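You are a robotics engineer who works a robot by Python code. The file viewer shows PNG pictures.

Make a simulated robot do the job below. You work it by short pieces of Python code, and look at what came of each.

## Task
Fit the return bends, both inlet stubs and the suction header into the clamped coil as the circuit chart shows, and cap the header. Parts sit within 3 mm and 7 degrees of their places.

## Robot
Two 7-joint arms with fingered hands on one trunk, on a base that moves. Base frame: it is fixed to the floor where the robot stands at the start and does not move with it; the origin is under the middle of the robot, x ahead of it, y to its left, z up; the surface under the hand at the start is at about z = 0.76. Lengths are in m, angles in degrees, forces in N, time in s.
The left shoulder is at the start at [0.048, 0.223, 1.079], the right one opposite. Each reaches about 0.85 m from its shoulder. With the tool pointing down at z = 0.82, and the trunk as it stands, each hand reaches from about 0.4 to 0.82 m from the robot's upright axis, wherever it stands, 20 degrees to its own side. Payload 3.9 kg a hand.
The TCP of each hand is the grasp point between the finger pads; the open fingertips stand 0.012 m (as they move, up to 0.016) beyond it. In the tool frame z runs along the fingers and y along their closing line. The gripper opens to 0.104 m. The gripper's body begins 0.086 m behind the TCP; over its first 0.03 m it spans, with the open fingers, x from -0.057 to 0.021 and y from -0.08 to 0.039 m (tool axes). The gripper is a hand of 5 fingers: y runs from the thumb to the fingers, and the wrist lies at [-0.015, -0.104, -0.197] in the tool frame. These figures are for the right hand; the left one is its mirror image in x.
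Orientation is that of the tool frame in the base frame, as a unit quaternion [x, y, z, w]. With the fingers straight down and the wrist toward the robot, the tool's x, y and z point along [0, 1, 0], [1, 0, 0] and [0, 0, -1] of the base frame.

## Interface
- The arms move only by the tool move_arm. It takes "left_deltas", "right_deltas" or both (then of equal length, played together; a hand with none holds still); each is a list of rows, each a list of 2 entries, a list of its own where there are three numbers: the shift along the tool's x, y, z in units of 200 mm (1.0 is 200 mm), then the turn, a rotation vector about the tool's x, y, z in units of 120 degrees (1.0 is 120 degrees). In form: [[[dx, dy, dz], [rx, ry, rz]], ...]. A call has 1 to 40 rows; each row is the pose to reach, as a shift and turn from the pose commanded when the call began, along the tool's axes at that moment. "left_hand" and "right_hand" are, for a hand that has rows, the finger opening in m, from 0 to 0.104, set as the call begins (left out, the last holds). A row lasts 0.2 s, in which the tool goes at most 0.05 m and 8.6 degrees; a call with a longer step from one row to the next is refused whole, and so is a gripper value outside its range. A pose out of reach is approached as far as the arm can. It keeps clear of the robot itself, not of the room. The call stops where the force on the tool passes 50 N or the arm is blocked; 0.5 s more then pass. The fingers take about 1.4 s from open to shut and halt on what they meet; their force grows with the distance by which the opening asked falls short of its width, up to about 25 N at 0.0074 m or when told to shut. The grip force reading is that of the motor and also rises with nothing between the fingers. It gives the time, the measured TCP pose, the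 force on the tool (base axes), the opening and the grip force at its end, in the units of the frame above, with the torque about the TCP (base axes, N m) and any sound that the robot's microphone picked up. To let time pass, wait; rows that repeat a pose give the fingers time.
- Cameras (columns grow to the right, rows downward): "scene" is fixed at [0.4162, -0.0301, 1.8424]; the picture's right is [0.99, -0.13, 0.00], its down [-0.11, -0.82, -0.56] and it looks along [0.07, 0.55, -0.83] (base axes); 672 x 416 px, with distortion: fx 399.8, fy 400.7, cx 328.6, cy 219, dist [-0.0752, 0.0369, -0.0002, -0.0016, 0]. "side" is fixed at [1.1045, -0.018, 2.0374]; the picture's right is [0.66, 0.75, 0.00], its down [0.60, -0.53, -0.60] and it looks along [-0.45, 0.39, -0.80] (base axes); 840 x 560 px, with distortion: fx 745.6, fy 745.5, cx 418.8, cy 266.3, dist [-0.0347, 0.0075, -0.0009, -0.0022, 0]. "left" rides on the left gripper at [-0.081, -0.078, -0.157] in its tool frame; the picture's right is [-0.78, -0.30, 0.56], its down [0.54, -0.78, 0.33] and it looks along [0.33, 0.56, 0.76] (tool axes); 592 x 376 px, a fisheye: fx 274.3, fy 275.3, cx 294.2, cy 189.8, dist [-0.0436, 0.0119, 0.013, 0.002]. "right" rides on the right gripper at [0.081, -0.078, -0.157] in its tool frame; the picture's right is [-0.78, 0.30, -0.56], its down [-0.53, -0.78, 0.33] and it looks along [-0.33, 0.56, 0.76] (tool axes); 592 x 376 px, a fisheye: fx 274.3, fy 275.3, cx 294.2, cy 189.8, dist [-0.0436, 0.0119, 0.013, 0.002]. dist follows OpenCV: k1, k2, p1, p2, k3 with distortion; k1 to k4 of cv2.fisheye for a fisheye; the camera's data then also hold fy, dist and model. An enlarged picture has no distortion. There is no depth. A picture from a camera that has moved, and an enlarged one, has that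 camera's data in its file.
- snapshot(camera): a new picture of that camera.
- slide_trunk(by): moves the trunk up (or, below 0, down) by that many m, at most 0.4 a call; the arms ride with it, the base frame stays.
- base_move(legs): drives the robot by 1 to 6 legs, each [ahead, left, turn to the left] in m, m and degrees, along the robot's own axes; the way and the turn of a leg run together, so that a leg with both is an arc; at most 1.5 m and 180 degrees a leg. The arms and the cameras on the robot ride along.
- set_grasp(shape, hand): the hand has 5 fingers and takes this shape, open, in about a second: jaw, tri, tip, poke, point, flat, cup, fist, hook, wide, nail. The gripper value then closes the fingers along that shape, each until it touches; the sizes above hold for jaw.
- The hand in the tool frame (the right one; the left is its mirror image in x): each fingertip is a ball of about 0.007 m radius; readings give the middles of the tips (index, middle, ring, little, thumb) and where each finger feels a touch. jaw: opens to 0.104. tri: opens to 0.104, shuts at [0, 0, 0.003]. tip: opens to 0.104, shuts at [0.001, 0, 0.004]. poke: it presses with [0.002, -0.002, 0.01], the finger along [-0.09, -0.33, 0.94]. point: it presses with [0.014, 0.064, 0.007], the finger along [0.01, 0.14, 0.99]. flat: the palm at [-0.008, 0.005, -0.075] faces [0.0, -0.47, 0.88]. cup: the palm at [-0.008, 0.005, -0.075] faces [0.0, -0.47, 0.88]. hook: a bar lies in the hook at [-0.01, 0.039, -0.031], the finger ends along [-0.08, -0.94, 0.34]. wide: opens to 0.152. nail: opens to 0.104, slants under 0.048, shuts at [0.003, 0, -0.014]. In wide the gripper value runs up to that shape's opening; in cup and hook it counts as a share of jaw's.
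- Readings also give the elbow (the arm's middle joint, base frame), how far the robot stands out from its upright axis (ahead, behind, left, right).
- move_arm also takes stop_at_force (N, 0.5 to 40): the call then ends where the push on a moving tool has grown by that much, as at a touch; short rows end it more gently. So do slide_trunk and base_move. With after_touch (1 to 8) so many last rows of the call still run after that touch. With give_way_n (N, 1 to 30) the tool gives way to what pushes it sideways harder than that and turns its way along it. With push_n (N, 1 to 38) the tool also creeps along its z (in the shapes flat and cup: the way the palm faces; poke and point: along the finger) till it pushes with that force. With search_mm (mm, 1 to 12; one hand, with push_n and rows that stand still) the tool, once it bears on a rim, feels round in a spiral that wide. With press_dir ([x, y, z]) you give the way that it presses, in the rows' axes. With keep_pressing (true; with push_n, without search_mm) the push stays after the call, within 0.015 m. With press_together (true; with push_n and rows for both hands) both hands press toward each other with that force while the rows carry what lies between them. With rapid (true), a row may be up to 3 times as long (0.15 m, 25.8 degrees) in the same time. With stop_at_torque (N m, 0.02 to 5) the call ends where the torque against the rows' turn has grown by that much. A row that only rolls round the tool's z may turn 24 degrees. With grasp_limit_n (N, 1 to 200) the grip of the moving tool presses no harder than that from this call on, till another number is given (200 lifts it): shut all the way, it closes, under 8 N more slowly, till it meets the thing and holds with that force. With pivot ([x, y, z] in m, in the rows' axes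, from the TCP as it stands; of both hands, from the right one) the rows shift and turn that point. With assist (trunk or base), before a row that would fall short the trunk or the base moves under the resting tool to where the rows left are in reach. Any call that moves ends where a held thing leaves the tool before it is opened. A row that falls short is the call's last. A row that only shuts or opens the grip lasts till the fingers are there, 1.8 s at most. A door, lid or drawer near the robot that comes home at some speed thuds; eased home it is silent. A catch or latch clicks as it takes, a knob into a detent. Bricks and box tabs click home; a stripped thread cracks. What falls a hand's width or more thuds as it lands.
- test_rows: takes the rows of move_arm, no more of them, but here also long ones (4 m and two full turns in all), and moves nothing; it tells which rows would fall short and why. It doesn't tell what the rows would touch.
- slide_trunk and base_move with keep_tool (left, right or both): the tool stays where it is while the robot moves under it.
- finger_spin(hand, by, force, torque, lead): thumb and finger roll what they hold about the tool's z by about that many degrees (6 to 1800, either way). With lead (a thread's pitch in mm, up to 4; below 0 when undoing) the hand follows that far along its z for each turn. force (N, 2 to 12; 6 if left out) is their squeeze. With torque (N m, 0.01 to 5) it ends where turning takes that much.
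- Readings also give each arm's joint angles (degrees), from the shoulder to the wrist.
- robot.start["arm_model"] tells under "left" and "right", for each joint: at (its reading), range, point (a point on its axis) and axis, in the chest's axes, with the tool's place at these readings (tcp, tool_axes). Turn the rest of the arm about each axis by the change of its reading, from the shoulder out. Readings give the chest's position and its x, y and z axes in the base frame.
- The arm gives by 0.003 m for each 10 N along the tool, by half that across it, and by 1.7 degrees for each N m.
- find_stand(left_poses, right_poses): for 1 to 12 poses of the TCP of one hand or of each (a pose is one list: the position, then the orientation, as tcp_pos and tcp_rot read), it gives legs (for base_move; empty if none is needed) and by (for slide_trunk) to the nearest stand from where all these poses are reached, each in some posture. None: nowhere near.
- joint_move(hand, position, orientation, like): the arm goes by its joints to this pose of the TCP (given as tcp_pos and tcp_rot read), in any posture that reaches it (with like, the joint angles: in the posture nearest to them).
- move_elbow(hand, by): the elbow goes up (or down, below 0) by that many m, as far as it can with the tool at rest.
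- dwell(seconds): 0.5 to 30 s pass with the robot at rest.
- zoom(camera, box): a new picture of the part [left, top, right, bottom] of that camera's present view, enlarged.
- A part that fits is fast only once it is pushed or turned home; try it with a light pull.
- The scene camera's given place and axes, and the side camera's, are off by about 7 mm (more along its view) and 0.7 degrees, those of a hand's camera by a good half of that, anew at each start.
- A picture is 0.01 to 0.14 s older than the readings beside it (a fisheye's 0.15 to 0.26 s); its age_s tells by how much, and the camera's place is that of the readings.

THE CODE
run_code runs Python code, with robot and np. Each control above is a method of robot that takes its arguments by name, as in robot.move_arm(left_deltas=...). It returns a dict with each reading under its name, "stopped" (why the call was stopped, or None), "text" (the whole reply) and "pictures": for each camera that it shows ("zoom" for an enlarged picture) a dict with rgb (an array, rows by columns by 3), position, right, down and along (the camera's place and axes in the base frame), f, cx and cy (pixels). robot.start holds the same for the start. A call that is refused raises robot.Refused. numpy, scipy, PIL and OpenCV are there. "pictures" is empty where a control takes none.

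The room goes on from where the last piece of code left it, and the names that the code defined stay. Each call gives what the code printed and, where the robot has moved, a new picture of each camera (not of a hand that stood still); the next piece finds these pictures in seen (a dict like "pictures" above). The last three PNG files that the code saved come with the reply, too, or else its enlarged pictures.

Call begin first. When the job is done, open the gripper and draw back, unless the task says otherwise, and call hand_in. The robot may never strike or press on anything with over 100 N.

Request:
begin()

```text
The code runs in /workdir/runs/start0.
time_s: 0.0
left_tcp_pos: [0.3381, 0.4055, 1.1317]
left_tcp_rot: [0.707, 0.707, -0.001, 0.0]
left_force: [-0.3, 0.5, 0.9]
left_torque: [-0.01, -0.02, -0.02]
left_gripper_width: 0.1035
left_grip_force: 0.1
left_shape: jaw
left_fingertips: [[-0.0063, 0.0577, 0.0032], [0.0114, 0.0593, 0.0036], [0.0284, 0.0601, -0.0001], [0.0428, 0.0573, -0.0196], [0.0002, -0.0589, 0.002]]
left_joint angles: [42.3, 104.8, 9.1, 115.9, 106.2, -89.5, 27.3]
left_elbow: [0.0118, 0.5406, 1.1633]
right_tcp_pos: [0.4281, 0.0833, 1.1318]
right_tcp_rot: [0.707, 0.707, -0.002, 0.0]
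right_force: [0.8, 0.2, 1.3]
right_torque: [0.0, -0.02, 0.01]
right_gripper_width: 0.1036
right_grip_force: 0.1
right_shape: jaw
right_fingertips: [[0.006, 0.0585, 0.0029], [-0.0114, 0.0598, 0.0031], [-0.0278, 0.0594, 0.0], [-0.0433, 0.0572, -0.0188], [0.0, -0.0584, 0.0023]]
right_joint angles: [132.2, 4.9, -81.0, 90.7, -92.2, 98.7, -94.5]
right_elbow: [0.3144, -0.2354, 1.2676]
trunk travel left (down, up): [-0.2, 0.191]
robot x, y, heading: [0.0007, -0.0015, 0.0]
stands out: [0.505, 0.415, 0.615, 0.286]
chest position: [0.0088, 0.0022, 1.0827]
chest axes: [[0.9913, -0.0003, -0.1317], [0.0, 1.0, -0.0023], [0.1317, 0.0023, 0.9913]]
at 0 s; pictures: scene, right, left, side
```

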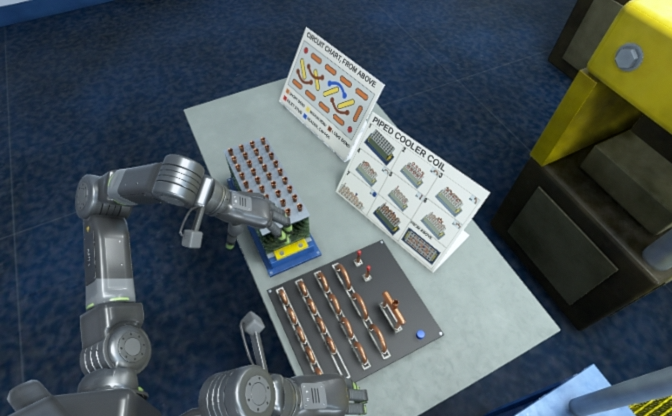

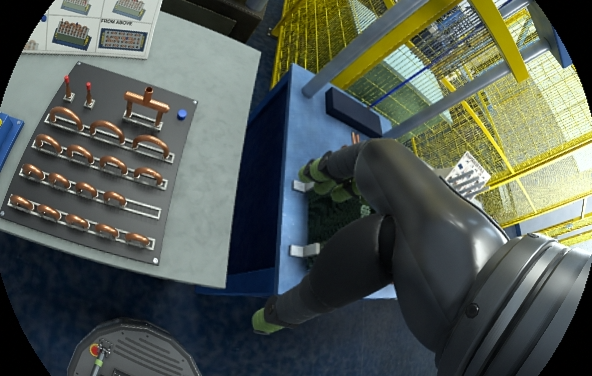

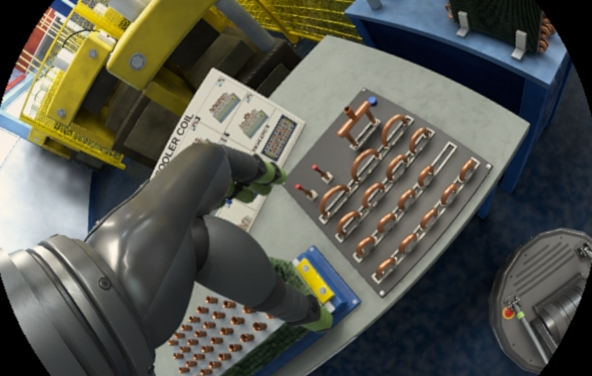

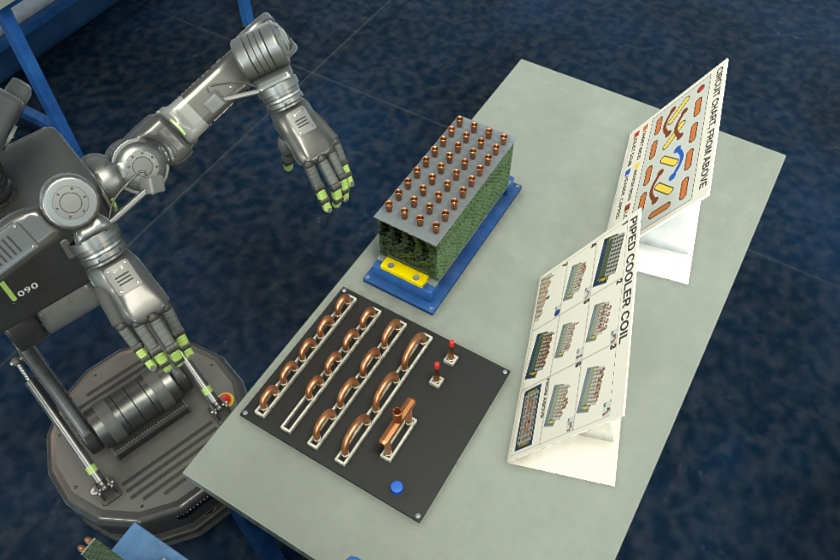

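```python
print(robot.start.keys())
print(robot.start['arm_model'])
from PIL import Image
def save(p,name):
    Image.fromarray(p['rgb']).save(name)
r=robot.zoom(camera='scene',box=[270,20,390,165]); save(r['pictures']['zoom'],'a.png')
print(r['text'])
print({k:(v if k!='rgb' else v.shape) for k,v in r['pictures']['zoom'].items()})
r=robot.zoom(camera='scene',box=[330,105,500,275]); save(r['pictures']['zoom'],'b.png')
r=robot.zoom(camera='side',box=[600,50,740,240]); save(r['pictures']['zoom'],'c.png')
print({k:(v if k!='rgb' else v.shape) for k,v in robot.start['pictures']['left'].items()})
```

```text
dict_keys(['stopped', 'text', 'time_s', 'left_tcp_pos', 'left_tcp_rot', 'left_force', 'left_torque', 'left_gripper_width', 'left_grip_force', 'left_shape', 'left_fingertips', 'left_joint angles', 'left_elbow', 'right_tcp_pos', 'right_tcp_rot', 'right_force', 'right_torque', 'right_gripper_width', 'right_grip_force', 'right_shape', 'right_fingertips', 'right_joint angles', 'right_elbow', 'trunk travel left (down, up)', 'robot x, y, heading', 'stands out', 'chest position', 'chest axes', 'pictures', 'arm_model'])
{'left': {'at': [42.33, 104.85, 9.08, 115.9, 106.22, -89.5, 27.25], 'range': [[-66.0, 170.0], [-23.0, 147.0], [-147.0, 147.0], [2.0, 144.0], [-164.0, 164.0], [-115.0, 115.0], [-172.0, 172.0]], 'point': [[0.0394, 0.1511, 0.0009], [0.0394, 0.2206, 0.0011], [0.0224, 0.3155, 0.0199], [-0.0048, 0.5363, 0.0794], [0.0595, 0.5088, 0.1492], [0.191, 0.4142, 0.2759], [0.2296, 0.4144, 0.2367]], 'axis': [[0.0003, -1.0, -0.0023], [0.739, -0.0013, 0.6738], [0.1729, -0.9661, -0.1915], [0.7596, 0.2546, -0.5985], [-0.6395, 0.4598, -0.6161], [-0.3258, -0.888, -0.3245], [-0.7018, -0.0028, 0.7124]], 'slides': [False, False, False, False, False, False, False], 'tcp': [0.3205, 0.3999, 0.0941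], 'tool_axes': [[-0.0004, 1.0, 0.0036], [0.9913, -0.0001, 0.1318], [0.1318, 0.0036, -0.9913]]}, 'right': {'at': [132.16, 4.93, -81.05, 90.72, -92.25, 98.7, -94.55], 'range': [[-66.0, 170.0], [-23.0, 147.0], [-147.0, 147.0], [2.0, 144.0], [-164.0, 164.0], [-115.0, 115.0], [-172.0, 172.0]], 'point': [[0.0395, -0.156, 0.0002], [0.0395, -0.2255, 0.0001], [0.112, -0.2341, 0.0658], [0.2805, -0.2344, 0.2226], [0.2903, -0.1406, 0.2522], [0.2798, 0.0619, 0.2863], [0.3184, 0.062, 0.2471]], 'axis': [[0.0003, -1.0, -0.0023], [0.6715, 0.0019, -0.741], [0.7383, -0.0873, 0.6688], [-0.6732, -0.1569, 0.7226], [-0.0511, 0.9848, 0.1662], [-0.7108, 0.081, -0.6987], [0.7012, 0.0032, -0.7129]], 'slides': [False, False, False, False, False, False, False], 'tcp': [0.4092, 0.0776, 0.1045], 'tool_axes': [[-0.001, 1.0, 0.0035], [0.9914, 0.0005, 0.131], [0.131, 0.0036, -0.9914]]}}
2.81 times; it has an f, cx and cy of its own
{'position': array([ 0.4162, -0.0301,  1.8424]), 'right': array([ 0.9911, -0.1333,  0.    ]), 'down': array([-0.1106, -0.8222, -0.5583]), 'along': array([ 0.0744,  0.5533, -0.8296]), 'f': 1121.6, 'cx': 331.3, 'cy': 567.3, 'age_s': 0.015, 'rgb': (416, 672, 3)}
{'position': array([0.2614, 0.3239, 1.2884]), 'right': array([-0.2961, -0.7761, -0.5567]), 'down': array([-0.7767,  0.5349, -0.3324]), 'along': array([ 0.5559,  0.3339, -0.7613]), 'f': 274.3, 'cx': 294.2, 'cy': 189.8, 'fy': 275.3, 'dist': array([-0.0436,  0.0119,  0.013 ,  0.002 ]), 'model': 'fisheye', 'age_s': 0.234, 'rgb': (376, 592, 3)}
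at 0 s; pictures: a.png, b.png, c.png
```

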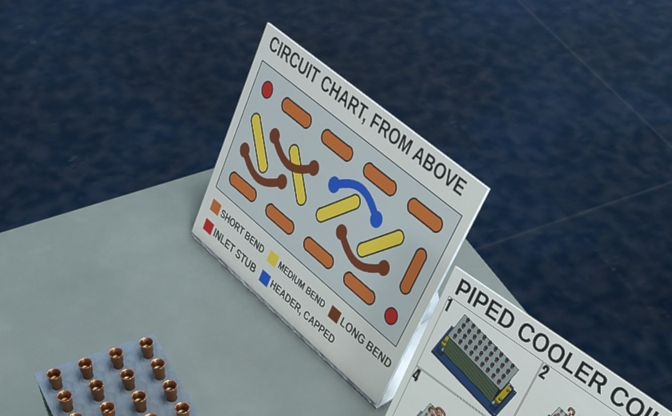

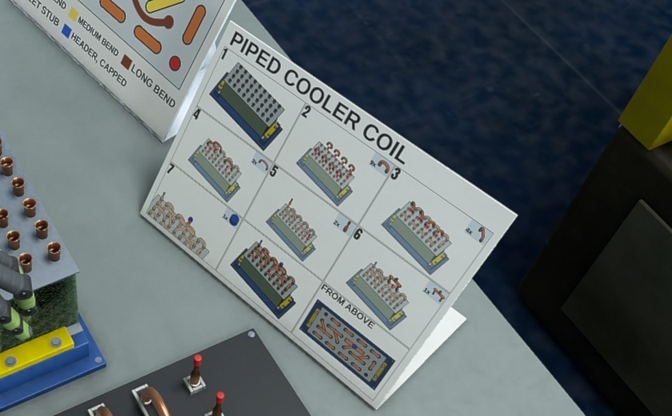

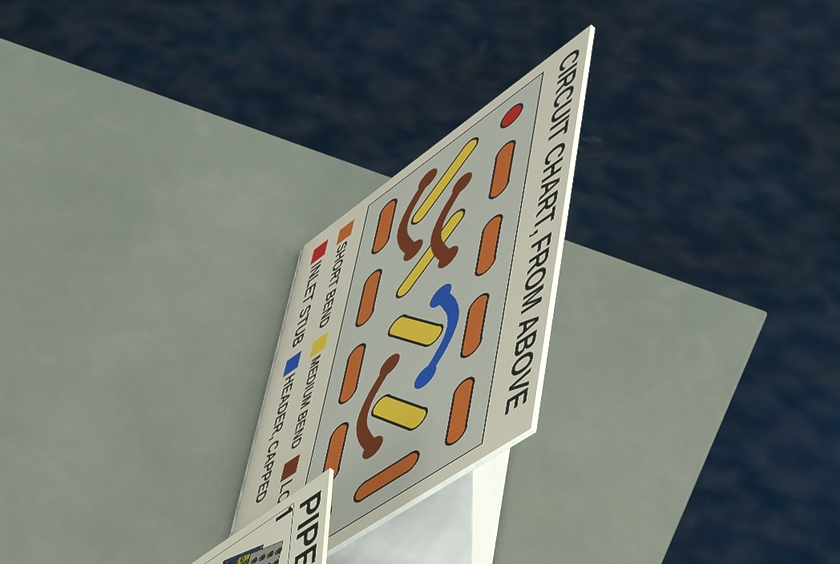

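```python
import cv2
def rect(p,quad,W,H,name):
    M=cv2.getPerspectiveTransform(np.float32(quad),np.float32([[0,0],[W,0],[W,H],[0,H]]))
    im=cv2.warpPerspective(p['rgb'],M,(W,H),flags=cv2.INTER_CUBIC)
    Image.fromarray(im).save(name)
r=robot.zoom(camera='scene',box=[278,40,386,140]); save(r['pictures']['zoom'],'a.png'); pz1=r['pictures']['zoom']; print(r['text'])
r=robot.zoom(camera='scene',box=[340,125,430,200]); save(r['pictures']['zoom'],'b.png'); print(r['text'])
r=robot.zoom(camera='scene',box=[375,170,480,270]); save(r['pictures']['zoom'],'c.png'); print(r['text'])
```

```text
4.06 times; it has an f, cx and cy of its own
5.49 times; it has an f, cx and cy of its own
4.12 times; it has an f, cx and cy of its own
at 0 s; pictures: a.png, b.png, c.png
```

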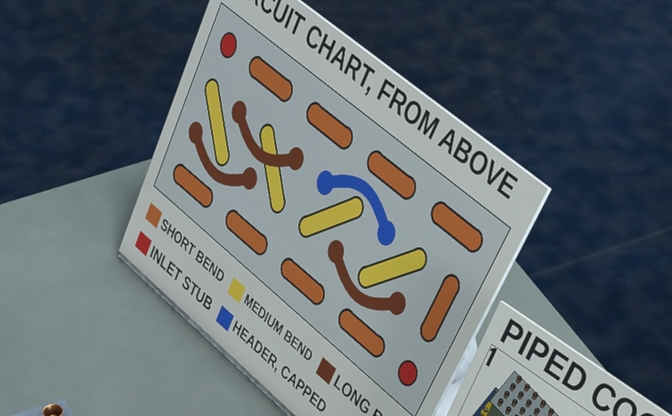

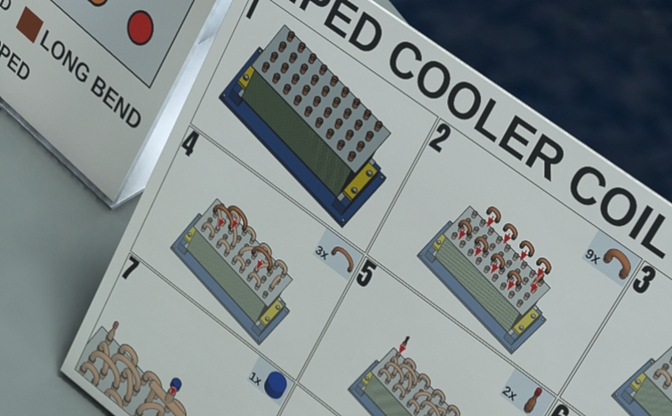

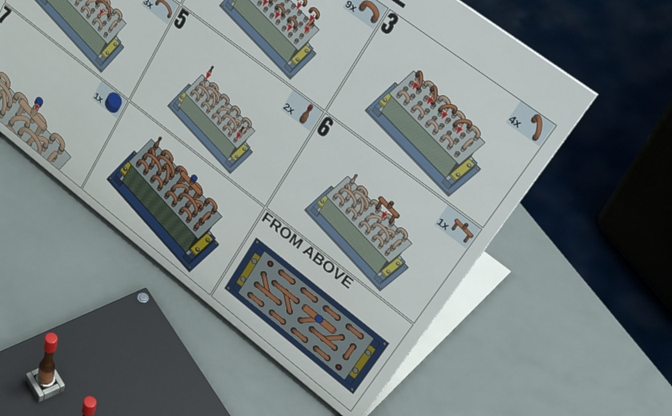

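```python
rect(pz1,[[221,4],[510,228],[407,425],[155,187]],900,420,'a.png')
r=robot.zoom(camera='side',box=[350,100,540,320]); save(r['pictures']['zoom'],'b.png'); print(r['text'])
r=robot.zoom(camera='side',box=[230,280,520,530]); save(r['pictures']['zoom'],'c.png'); print(r['text'])
```

```text
2.56 times; it has an f, cx and cy of its own
2.24 times; it has an f, cx and cy of its own
at 0 s; pictures: a.png, b.png, c.png
```

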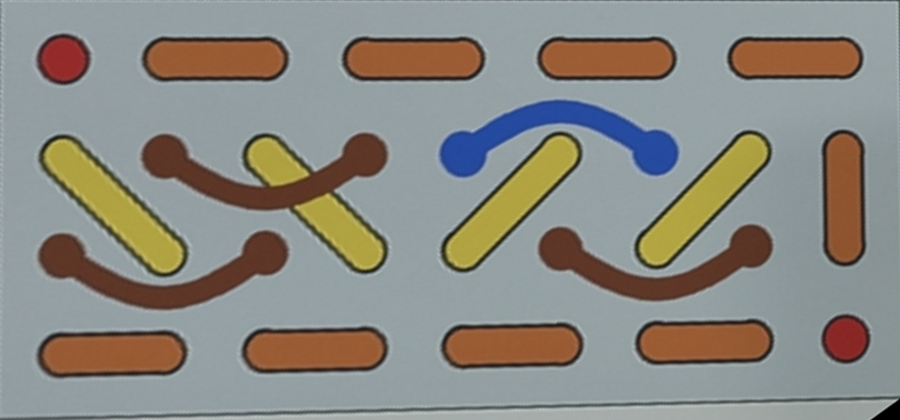

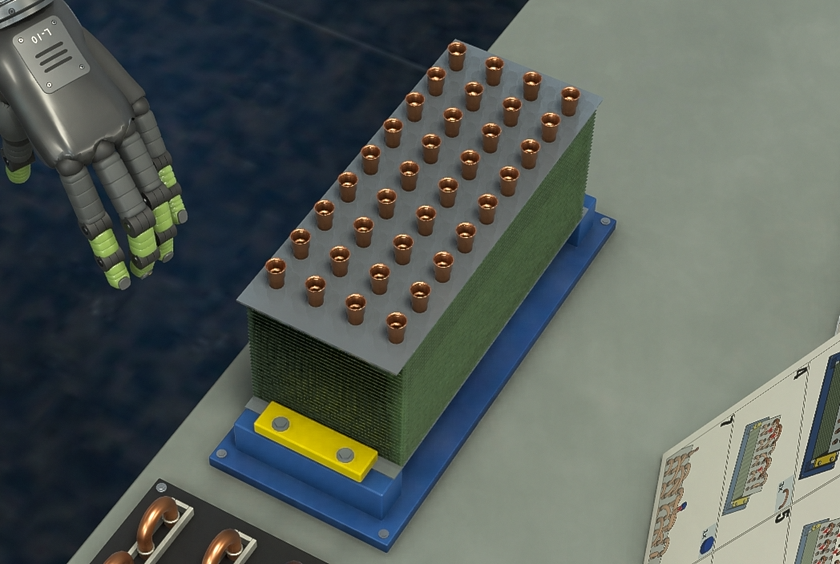

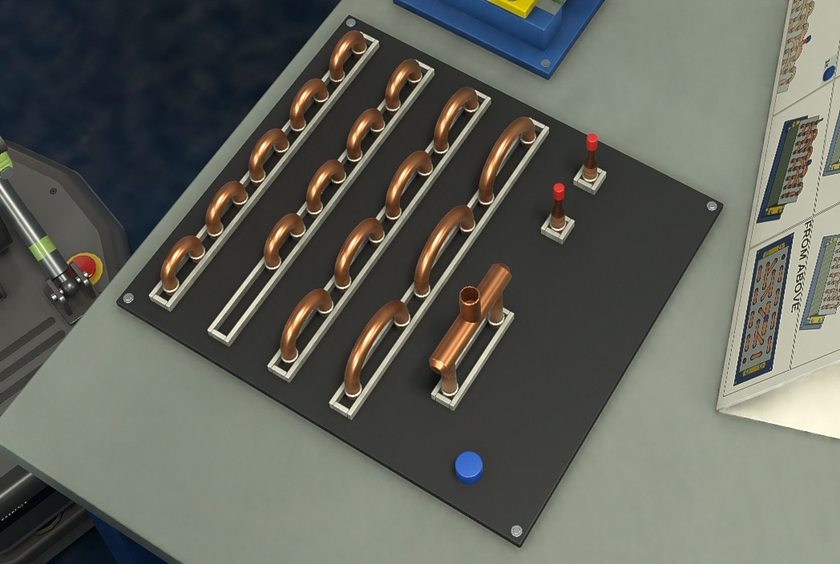

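```python
lib = r'''
import numpy as np, cv2
from PIL import Image, ImageDraw
from scipy.spatial.transform import Rotation as Rot
from scipy.optimize import least_squares
np.set_printoptions(precision=4,suppress=True,linewidth=160)
def save(p,name):
    Image.fromarray(p['rgb'] if isinstance(p,dict) else p).save(name)
def camR(p):
    R=np.array([p['right'],p['down'],p['along']],float).T
    u,s,vt=np.linalg.svd(R); return u@vt
def Kmat(p):
    return np.array([[p['f'],0,p['cx']],[0,p.get('fy',p['f']),p['cy']],[0,0,1.]])
def undist(p,uv):
    uv=np.asarray(uv,float).reshape(-1,1,2)
    if p.get('model')=='fisheye':
        n=cv2.fisheye.undistortPoints(uv,Kmat(p),np.array(p['dist'],float))
    elif 'dist' in p:
        n=cv2.undistortPoints(uv,Kmat(p),np.array(p['dist'],float))
    else:
        n=cv2.undistortPoints(uv,Kmat(p),None)
    return n.reshape(-1,2)
def rays(p,uv):
    n=undist(p,uv); d=np.c_[n,np.ones(len(n))]@camR(p).T
    return d/np.linalg.norm(d,axis=1,keepdims=True)
def projc(p,Xc):
    Xc=np.asarray(Xc,float).reshape(-1,3)
    if p.get('model')=='fisheye':
        r=np.hypot(Xc[:,0],Xc[:,1]); th=np.arctan2(r,Xc[:,2]); k=p['dist']
        td=th*(1+k[0]*th**2+k[1]*th**4+k[2]*th**6+k[3]*th**8); s=td/np.maximum(r,1e-12)
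        return np.c_[p['f']*Xc[:,0]*s+p['cx'],p['fy']*Xc[:,1]*s+p['cy']]
    d=np.array(p['dist'],float) if 'dist' in p else None
    return cv2.projectPoints(Xc,np.zeros(3),np.zeros(3),Kmat(p),d)[0].reshape(-1,2)
def proj(p,X):
    X=np.asarray(X,float).reshape(-1,3)
    return projc(p,(X-np.array(p['position']))@camR(p))
def onz(p,uv,z):
    d=rays(p,uv); o=np.array(p['position']); t=(z-o[2])/d[:,2]
    return o+d*t[:,None]
def tri(obs):
    A=np.zeros((3,3));b=np.zeros(3);L=[]
    for p,uv in obs:
        d=rays(p,uv)[0];o=np.array(p['position']);M=np.eye(3)-np.outer(d,d);A+=M;b+=M@o;L.append((M,o))
    X=np.linalg.solve(A,b)
    return X,[float(np.linalg.norm(M@(X-o))) for M,o in L]
'''
open('lib.py','w').write(lib); exec(lib)
S=robot.start['pictures']
zs_coil=robot.zoom(camera='side',box=[350,100,540,320])['pictures']['zoom']
zs_tray=robot.zoom(camera='side',box=[230,280,520,530])['pictures']['zoom']
zc_coil=robot.zoom(camera='scene',box=[205,130,335,280])['pictures']['zoom'];save(zc_coil,'a.png')
zc_tray=robot.zoom(camera='scene',box=[260,235,450,390])['pictures']['zoom'];save(zc_tray,'b.png')
```

```text
at 0 s; pictures: a.png, b.png
```

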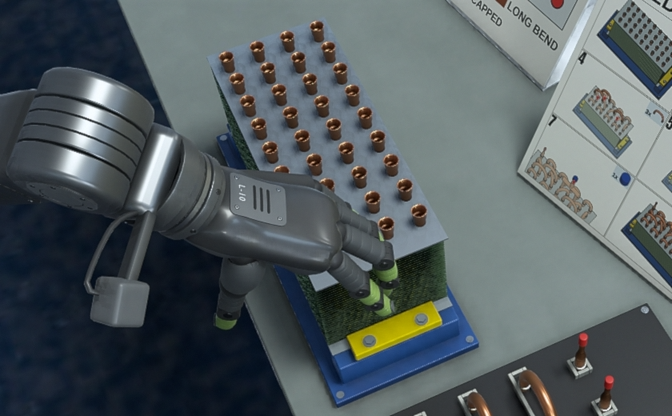

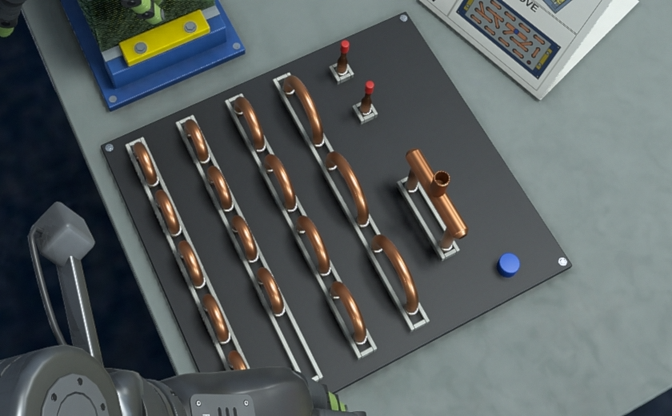

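```python
for n,a,b in [('c0r3',(226,56),(457,48)),('c0r0',(317,26),(570,94)),('c8r0',(419,209),(397,320)),('screw1',(339,396),(221,454)),('screw2',(470,338),(383,534))]:
    print(n,tri([(zc_coil,a),(zs_coil,b)]))
for n,a,b in [('s1',(109,148),(350,22)),('s2',(403,18),(712,206)),('s3',(562,262),(516,531)),('cap',(509,262),(469,464)),('stub1',(345,44),(592,137)),('stub2',(370,84),(559,187)),('hdr',(442,178),(469,295))]:
    print(n,tri([(zc_tray,a),(zs_tray,b)]))
```

```text
c0r3 (array([0.2291, 0.8732, 0.921 ]), [0.00953372099015959, 0.009533720990159545])
c0r0 (array([0.3335, 0.906 , 0.9216]), [0.009818341170521466, 0.009818341170521428])
c8r0 (array([0.4254, 0.6278, 0.9258]), [0.008912452791610008, 0.008912452791610072])
screw1 (array([0.3137, 0.5322, 0.7209]), [0.008416828138185587, 0.008416828138185421])
screw2 (array([0.4681, 0.5805, 0.7277]), [0.010165399081481001, 0.010165399081481015])
s1 (array([0.3074, 0.4721, 0.7216]), [0.008311598651208613, 0.008311598651208623])
s2 (array([0.6761, 0.5948, 0.7202]), [0.010368896534713816, 0.010368896534713993])
s3 (array([0.7807, 0.2725, 0.7254]), [0.010286216992549448, 0.010286216992549587])
cap (array([0.7202, 0.2757, 0.7413]), [0.01006222056123791, 0.010062220561237846])
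stub1 (array([0.586 , 0.5277, 0.7978]), [0.008935040149715264, 0.008935040149715483])
stub2 (array([0.6043, 0.4733, 0.7991]), [0.009248040236936903, 0.009248040236936782])
hdr (array([0.6476, 0.3389, 0.8439]), [0.008956965984173686, 0.00895696598417384])
at 0 s; pictures: none, as the robot has not moved
```

```python
sd=S['side']; sc=S['scene']
print('table corners',onz(sd,[(185,473),(521,60),(786,155)],0.73))
print('table corners scene',onz(sc,[(184,108),(560,334)],0.73))
print('legs',onz(sd,[(250,30),(75,135),(60,120),(280,555)],0.0))
print('base rim',onz(sd,[(247,420),(48,440),(150,530),(160,350)],0.2))
print('scene blue', onz(sc,[(5,25),(135,0)],0.0))
r=robot.zoom(camera='side',box=[0,0,420,280]); save(r['pictures']['zoom'],'a.png')
r=robot.zoom(camera='side',box=[0,280,420,560]); save(r['pictures']['zoom'],'b.png')
```

```text
table corners [[ 0.4468 -0.0063  0.73  ]
 [ 0.027   1.3018  0.73  ]
 [ 0.7178  1.5361  0.73  ]]
table corners scene [[-0.0093  1.3467  0.73  ]
 [ 1.1238  0.2282  0.73  ]]
legs [[-1.5198  1.2794  0.    ]
 [-1.4096  0.3856  0.    ]
 [-1.5309  0.3788  0.    ]
 [ 0.4428  0.0727  0.    ]]
base rim [[ 0.1608  0.2     0.2   ]
 [-0.1354 -0.2287  0.2   ]
 [ 0.2503 -0.142   0.2   ]
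 [-0.1829  0.1332  0.2   ]]
scene blue [[-1.9308  3.5821  0.    ]
 [-0.8584  3.8383  0.    ]]
at 0 s; pictures: a.png, b.png
```

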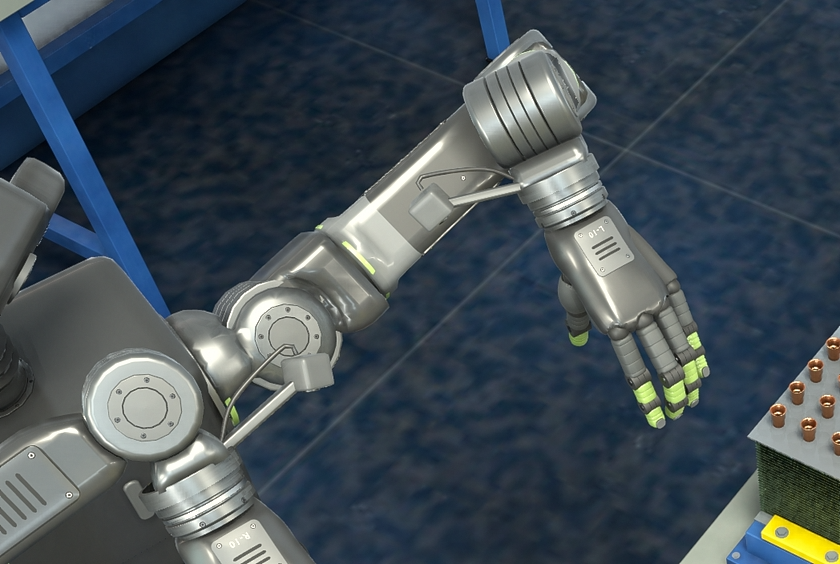

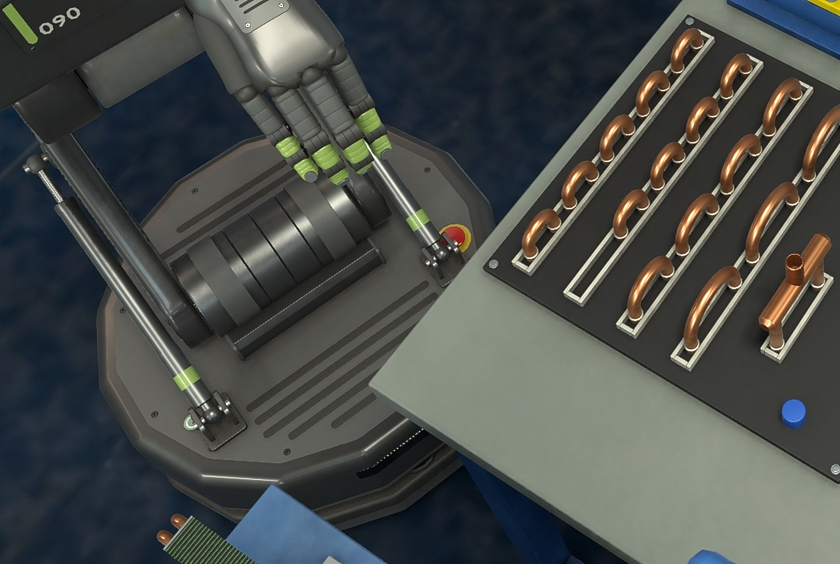

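```python
lib2 = r'''
st={}
def upd(r):
    for k,v in r.items():
        if k not in('pictures','text'): st[k]=v
    return r
def pose(h,r=None):
    r=r or st
    return np.array(r[h+'_tcp_pos'],float),Rot.from_quat(r[h+'_tcp_rot']).as_matrix()
def Rz(a): return Rot.from_euler('z',a,degrees=True).as_matrix()
def Rx(a): return Rot.from_euler('x',a,degrees=True).as_matrix()
def Ry(a): return Rot.from_euler('y',a,degrees=True).as_matrix()
RD=np.array([[0,1,0],[1,0,0],[0,0,-1.]]).T
def rows_to(h,wps,step=0.04,ang=7.5,hold=0,start=None):
    p0,R0=start if start is not None else pose(h)
    rows=[];pp,Rp=p0,R0
    for p,R in wps:
        p=np.asarray(p,float); R=Rp if R is None else R
        rv=Rot.from_matrix(Rp.T@R).as_rotvec()
        n=int(max(1,np.ceil(np.linalg.norm(p-pp)/step),np.ceil(np.degrees(np.linalg.norm(rv))/ang)))
        for i in range(1,n+1):
            q=pp+(p-pp)*i/n; Q=Rp@Rot.from_rotvec(rv*i/n).as_matrix()
            rows.append([list(map(float,R0.T@(q-p0)/0.2)),list(map(float,np.degrees(Rot.from_matrix(R0.T@Q).as_rotvec())/120))])
        pp,Rp=p,R
    rows+= [rows[-1]]*hold
    return rows
def go(h,wps,step=0.04,ang=7.5,hold=0,grip=None,quiet=False,**kw):
    rows=rows_to(h,wps,step,ang,hold)
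    a={h+'_deltas':rows}
    if grip is not None: a[h+'_hand']=grip
    r=upd(robot.move_arm(**a,**kw))
    p,R=pose(h); Rt=[w[1] for w in wps if w[1] is not None]
    e=np.degrees(Rot.from_matrix(R@Rt[-1].T).as_rotvec()) if Rt else None
    if not quiet or r['stopped']: print(h,'pos',p,'err mm',np.round((p-wps[-1][0])*1000,1),'rot err',None if e is None else np.round(e,1),'F',r[h+'_force'],'w',r[h+'_gripper_width'],'gf',r[h+'_grip_force'],'stop',r['stopped'])
    return r
def test(h,wps):
    rows=rows_to(h,wps,0.1,20)
    return robot.test_rows(**{h+'_deltas':rows})['text']
'''
open('lib2.py','w').write(lib2); exec(lib2)
upd(robot.start)
r=upd(robot.base_move(legs=[[0,0,18],[0,0.5,0]]))
print(r['text'])
```

```text
time_s: 4.2
left_tcp_pos: [0.0448, 0.9697, 1.1314]
left_tcp_rot: [0.59, 0.807, -0.002, 0.001]
left_force: [0.3, 0.6, 1.3]
left_torque: [-0.01, -0.04, 0.01]
left_gripper_width: 0.1035
left_grip_force: 0.0
left_shape: jaw
left_fingertips: [[-0.0063, 0.0577, 0.0032], [0.0114, 0.0593, 0.0036], [0.0284, 0.0601, -0.0001], [0.0428, 0.0573, -0.0196], [0.0002, -0.0589, 0.002]]
left_joint angles: [41.9, 105.2, 9.4, 116.1, 106.5, -89.2, 27.5]
left_elbow: [-0.3065, 0.9975, 1.165]
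right_tcp_pos: [0.2284, 0.69, 1.1325]
right_tcp_rot: [0.589, 0.808, -0.001, 0.001]
right_force: [0.3, 0.0, 0.2]
right_torque: [-0.05, -0.02, -0.01]
right_gripper_width: 0.1036
right_grip_force: 0.1
right_shape: jaw
right_fingertips: [[0.006, 0.0585, 0.0029], [-0.0114, 0.0598, 0.0031], [-0.0278, 0.0594, 0.0], [-0.0433, 0.0572, -0.0188], [0.0, -0.0584, 0.0023]]
right_joint angles: [132.1, 5.2, -81.0, 91.0, -92.2, 98.7, -94.6]
right_elbow: [0.2171, 0.3537, 1.268]
trunk travel left (down, up): [-0.2, 0.191]
robot x, y, heading: [-0.1555, 0.48, 17.8]
stands out: [0.504, 0.415, 0.618, 0.284]
chest position: [-0.1477, 0.4866, 1.084]
chest axes: [[0.9444, 0.3013, -0.1317], [-0.3045, 0.9525, -0.0048], [0.124, 0.0446, 0.9913]]
at 4 s; pictures: scene, right, left, side
```

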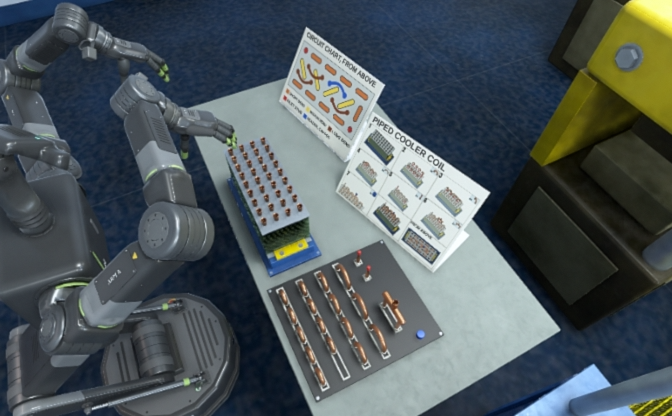

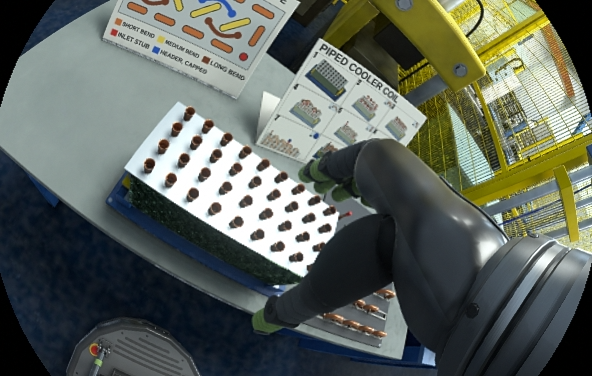

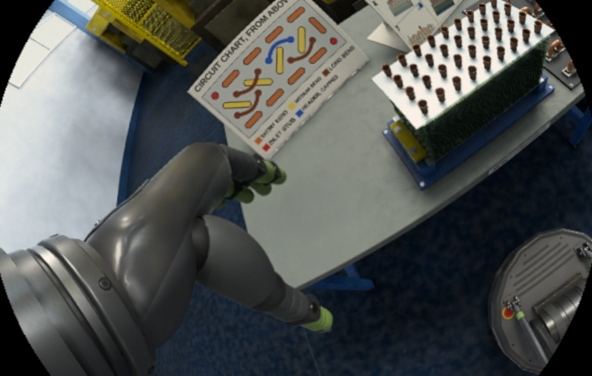

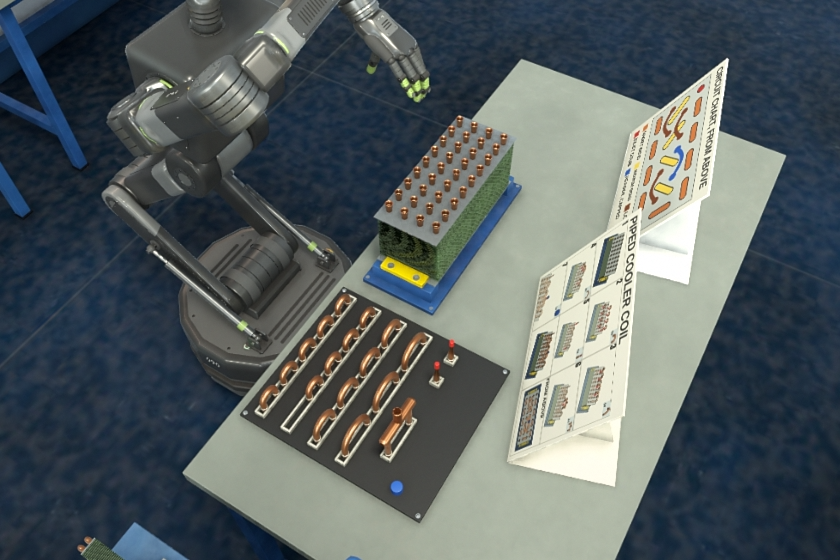

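```python
TH=18.0
RT=Rz(TH)
def W(u,v,z): return RT@np.array([u,v,z],float)
def U(p): return RT.T@np.asarray(p,float)
def Rdn(yaw=0): return Rz(TH+yaw)@RD
r=robot.zoom(camera='right',box=[115,95,345,285]); z=r['pictures']['zoom']; save(z,'a.png'); print(r['text']); print({k:v for k,v in z.items() if k!='rgb'}); print({k:v for k,v in seen['right'].items() if k!='rgb'})
print(U(pose('right')[0]))
for u,v,zz,y in [(0.49,0.76,0.96,0),(0.6,0.76,0.96,0),(0.54,0.74,0.96,45),(0.54,0.74,0.96,-45),(0.54,0.55,0.96,-45),(0.54,0.55,0.96,45),(0.54,0.47,0.96,90),(0.54,0.47,0.96,-90),(0.47,0.05,0.76,0),(0.65,0.05,0.76,0),(0.47,0.35,0.76,0),(0.77,0.04,0.74,0)]:
    print((u,v,zz,y),test('right',[(W(u,v,1.05),Rdn(y)),(W(u,v,zz),Rdn(y))]))
```

```text
2.11 times; it has an f, cx and cy of its own
{'position': array([0.128 , 0.7443, 1.2878]), 'right': array([ 0.5175, -0.6481,  0.5587]), 'down': array([-0.5775, -0.7464, -0.3309]), 'along': array([ 0.6314, -0.1514, -0.7605]), 'f': 577.7, 'cx': 478.2, 'cy': 295.3, 'age_s': 0.163}
{'position': array([0.128 , 0.7443, 1.2878]), 'right': array([ 0.5175, -0.6481,  0.5587]), 'down': array([-0.5775, -0.7464, -0.3309]), 'along': array([ 0.6314, -0.1514, -0.7605]), 'f': 274.3, 'cx': 294.2, 'cy': 189.8, 'fy': 275.3, 'dist': array([-0.0436,  0.0119,  0.013 ,  0.002 ]), 'model': 'fisheye', 'age_s': 0.163}
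[0.4304 0.5856 1.1325]
(0.49, 0.76, 0.96, 0) right hand would fall short: row 3, 4 (row 3: the arm would meet the robot's body; short by 0.052 m and 0.0 degrees; no clear posture reaches the last pose from here; it does with the base 0.071 m ahead and 0.071 to the left; it does with the tool turned by [7.0, 13.0, 0.0] degrees about the base axes; with assist the robot looks for a place from which the rows are in reach)
right fingertips at the last pose, as now bent (base frame): [[0.285, 0.896, 0.957], [0.291, 0.88, 0.956], [0.296, 0.864, 0.96], [0.299, 0.849, 0.979], [0.175, 0.854, 0.958]]
(0.6, 0.76, 0.96, 0) right hand would fall short: row 3, 4 (row 3: the arm would meet the robot's body; short by 0.091 m and 0.0 degrees; no clear posture reaches the last pose from here; it does with the base 0.071 m ahead and 0.071 to the left; it does with the tool turned by [29.0, 9.0, 0.0] degrees about the base axes; with assist the robot looks for a place from which the rows are in reach)
right fingertips at the last pose, as now bent (base frame): [[0.39, 0.93, 0.957], [0.396, 0.914, 0.956], [0.401, 0.898, 0.96], [0.404, 0.883, 0.979], [0.28, 0.888, 0.958]]
(0.54, 0.74, 0.96, 45) every row is in reach
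right fingertips at the last pose, as now bent (base frame): [[0.306, 0.923, 0.957], [0.322, 0.916, 0.956], [0.337, 0.908, 0.96], [0.35, 0.9, 0.979], [0.258, 0.816, 0.958]]
(0.54, 0.74, 0.96, -45) right hand would fall short: row 2, 3, 4 (row 2: the arm would meet the robot's body; short by 0.032 m and 7.0 degrees; no clear posture reaches the last pose from here; it does with the base 0.141 m ahead and 0.141 to the left; it does with the tool turned by [29.0, 9.0, 0.0] degrees about the base axes; with assist the robot looks for a place from which the rows are in reach)
right fingertips at the last pose, as now bent (base frame): [[0.34, 0.848, 0.957], [0.333, 0.832, 0.956], [0.325, 0.817, 0.96], [0.316, 0.804, 0.979], [0.233, 0.895, 0.958]]
(0.54, 0.55, 0.96, -45) every row is in reach
right fingertips at the last pose, as now bent (base frame): [[0.398, 0.667, 0.957], [0.391, 0.651, 0.956], [0.384, 0.636, 0.96], [0.375, 0.624, 0.979], [0.291, 0.715, 0.958]]
(0.54, 0.55, 0.96, 45) every row is in reach
right fingertips at the last pose, as now bent (base frame): [[0.365, 0.742, 0.957], [0.38, 0.735, 0.956], [0.396, 0.728, 0.96], [0.408, 0.719, 0.979], [0.317, 0.635, 0.958]]
(0.54, 0.47, 0.96, 90) right hand would fall short: row 4, 5, 6 (row 4: joint 7 at its end (1 is at the shoulder); short by 0.022 m and 11.0 degrees; another posture of the arm reaches the last pose; with assist the robot looks for a place from which the rows are in reach)
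right fingertips at the last pose, as now bent (base frame): [[0.345, 0.665, 0.957], [0.361, 0.671, 0.956], [0.377, 0.677, 0.96], [0.392, 0.679, 0.979], [0.387, 0.556, 0.958]]
(0.54, 0.47, 0.96, -90) every row is in reach
right fingertips at the last pose, as now bent (base frame): [[0.392, 0.558, 0.957], [0.376, 0.552, 0.956], [0.36, 0.547, 0.96], [0.345, 0.544, 0.979], [0.35, 0.668, 0.958]]
(0.47, 0.05, 0.76, 0) every row is in reach
right fingertips at the last pose, as now bent (base frame): [[0.484, 0.214, 0.756], [0.491, 0.199, 0.755], [0.496, 0.182, 0.759], [0.499, 0.167, 0.778], [0.375, 0.173, 0.757]]
(0.65, 0.05, 0.76, 0) right hand would fall short: row 6, 7 (row 6: joint 7 at its end (1 is at the shoulder); short by 0.017 m and 0.0 degrees; another posture of the arm reaches the last pose; with assist the robot looks for a place from which the rows are in reach)
right fingertips at the last pose, as now bent (base frame): [[0.656, 0.27, 0.756], [0.662, 0.254, 0.755], [0.667, 0.238, 0.759], [0.67, 0.223, 0.778], [0.546, 0.228, 0.757]]
(0.47, 0.35, 0.76, 0) every row is in reach
right fingertips at the last pose, as now bent (base frame): [[0.392, 0.5, 0.757], [0.398, 0.484, 0.756], [0.403, 0.468, 0.76], [0.406, 0.453, 0.779], [0.283, 0.458, 0.758]]
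(0.77, 0.04, 0.74, 0) right hand would fall short: row 6, 7, 8, 9, 10, 11 (row 6: joint 7 at its end (1 is at the shoulder); short by 0.027 m and 0.0 degrees; the last pose is in reach with the trunk moved by -0.1 m; with assist the robot looks for a place from which the rows are in reach)
right fingertips at the last pose, as now bent (base frame): [[0.773, 0.297, 0.736], [0.779, 0.281, 0.735], [0.784, 0.265, 0.739], [0.787, 0.25, 0.758], [0.663, 0.256, 0.737]]
at 4 s; pictures: scene, side, a.png
```

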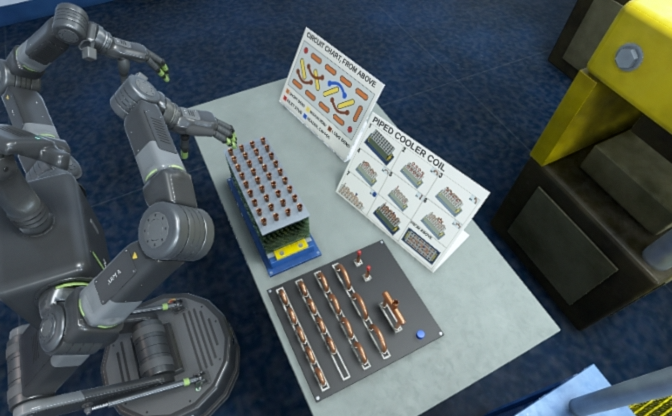

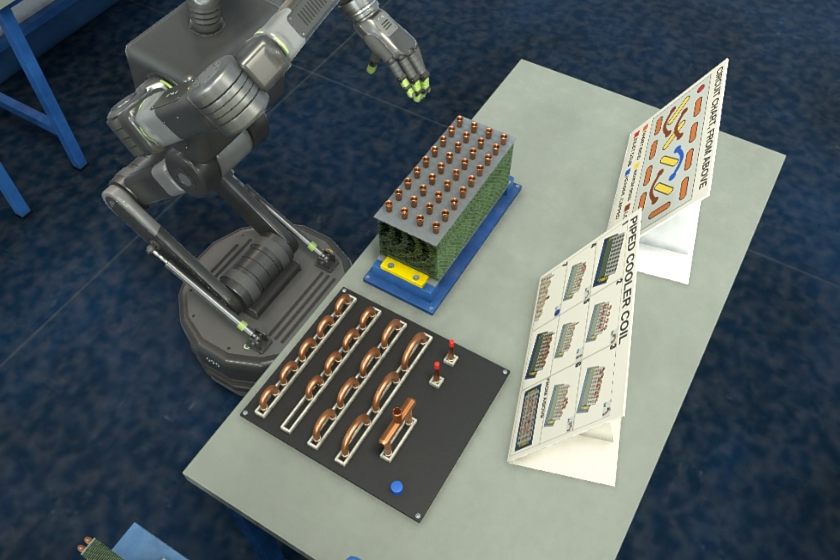

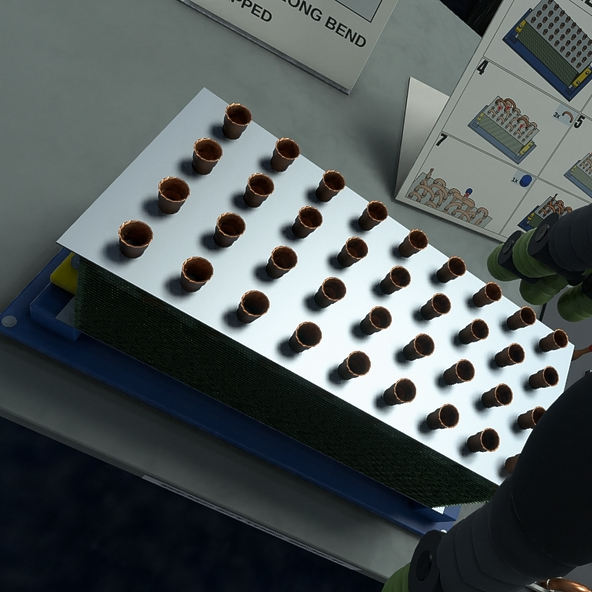

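```python
r=upd(robot.base_move(legs=[[0,0.2,0]]))
r=upd(robot.slide_trunk(by=0.1))
print(r['text'])
print(test('right',[(W(0.56,0.55,1.06),Rdn(0))]))
```

```text
time_s: 8.4
left_tcp_pos: [-0.0152, 1.1609, 1.2318]
left_tcp_rot: [0.59, 0.808, -0.004, 0.0]
left_force: [0.2, 0.2, -0.4]
left_torque: [-0.03, 0.0, -0.01]
left_gripper_width: 0.1035
left_grip_force: 0.0
left_shape: jaw
left_fingertips: [[-0.0063, 0.0577, 0.0032], [0.0114, 0.0593, 0.0036], [0.0284, 0.0601, -0.0001], [0.0428, 0.0573, -0.0196], [0.0002, -0.0589, 0.002]]
left_joint angles: [26.7, 108.8, 11.8, 113.2, 106.9, -82.2, 25.9]
left_elbow: [-0.3858, 1.1748, 1.2922]
right_tcp_pos: [0.168, 0.8808, 1.2303]
right_tcp_rot: [0.589, 0.808, -0.001, -0.002]
right_force: [0.5, -0.7, -0.8]
right_torque: [0.03, -0.01, -0.02]
right_gripper_width: 0.1036
right_grip_force: 0.0
right_shape: jaw
right_fingertips: [[0.006, 0.0585, 0.0029], [-0.0114, 0.0598, 0.0031], [-0.0278, 0.0594, 0.0], [-0.0433, 0.0572, -0.0188], [0.0, -0.0584, 0.0023]]
right_joint angles: [124.5, 4.7, -82.5, 87.1, -94.6, 96.8, -98.1]
right_elbow: [0.1352, 0.5427, 1.3661]
trunk travel left (down, up): [-0.3, 0.091]
robot x, y, heading: [-0.2177, 0.67, 17.9]
stands out: [0.504, 0.368, 0.61, 0.286]
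chest position: [-0.2342, 0.6677, 1.1848]
chest axes: [[0.9521, 0.3042, -0.0325], [-0.3044, 0.9525, -0.0024], [0.0302, 0.0122, 0.9995]]
every row is in reach
right fingertips at the last pose, as now bent (base frame): [[0.416, 0.718, 1.061], [0.422, 0.702, 1.06], [0.427, 0.686, 1.064], [0.43, 0.671, 1.083], [0.306, 0.677, 1.061]]
at 8 s; pictures: scene, right, left, side
```

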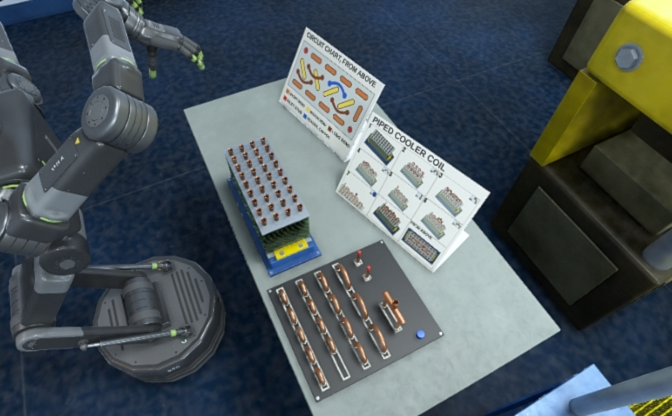

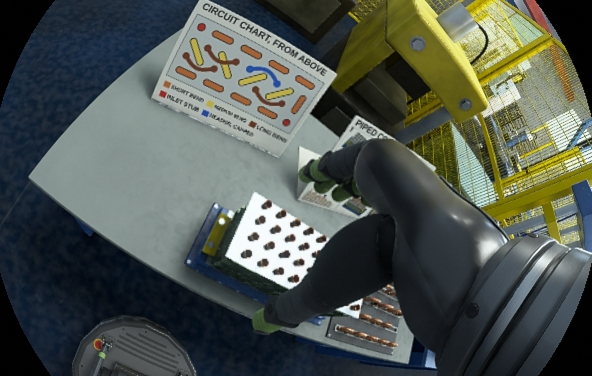

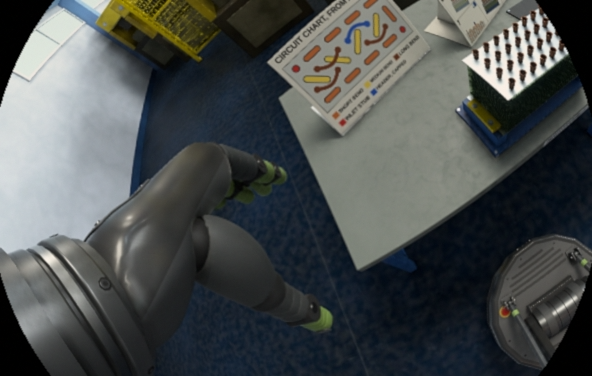

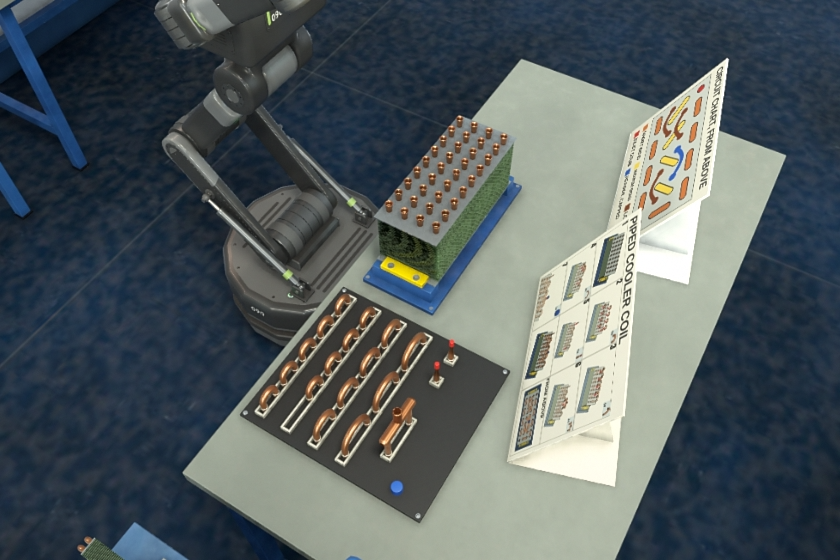

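```python
def zoom(cam,box): return robot.zoom(camera=cam,box=[float(b) for b in box])['pictures']['zoom']
z=zoom('right',[150,0,340,160]); save(z,'a.png')
go('right',[(W(0.56,0.55,1.06),Rdn(0))],hold=3)
r=upd(robot.dwell(seconds=0.6))
z=zoom('right',[170,130,370,330]); save(z,'b.png')
z=zoom('right',[230,190,300,260]); save(z,'c.png'); print(z['f'])
```

```text
right pos [0.3609 0.6953 1.0655] err mm [-1.7 -0.8  5.5] rot err [-0.  -0.4 -0.3] F [-0.5, 1.0, 0.1] w 0.1036 gf 0.1 stop None
2208.4
at 12 s; pictures: scene, right, side, a.png, b.png, c.png
```

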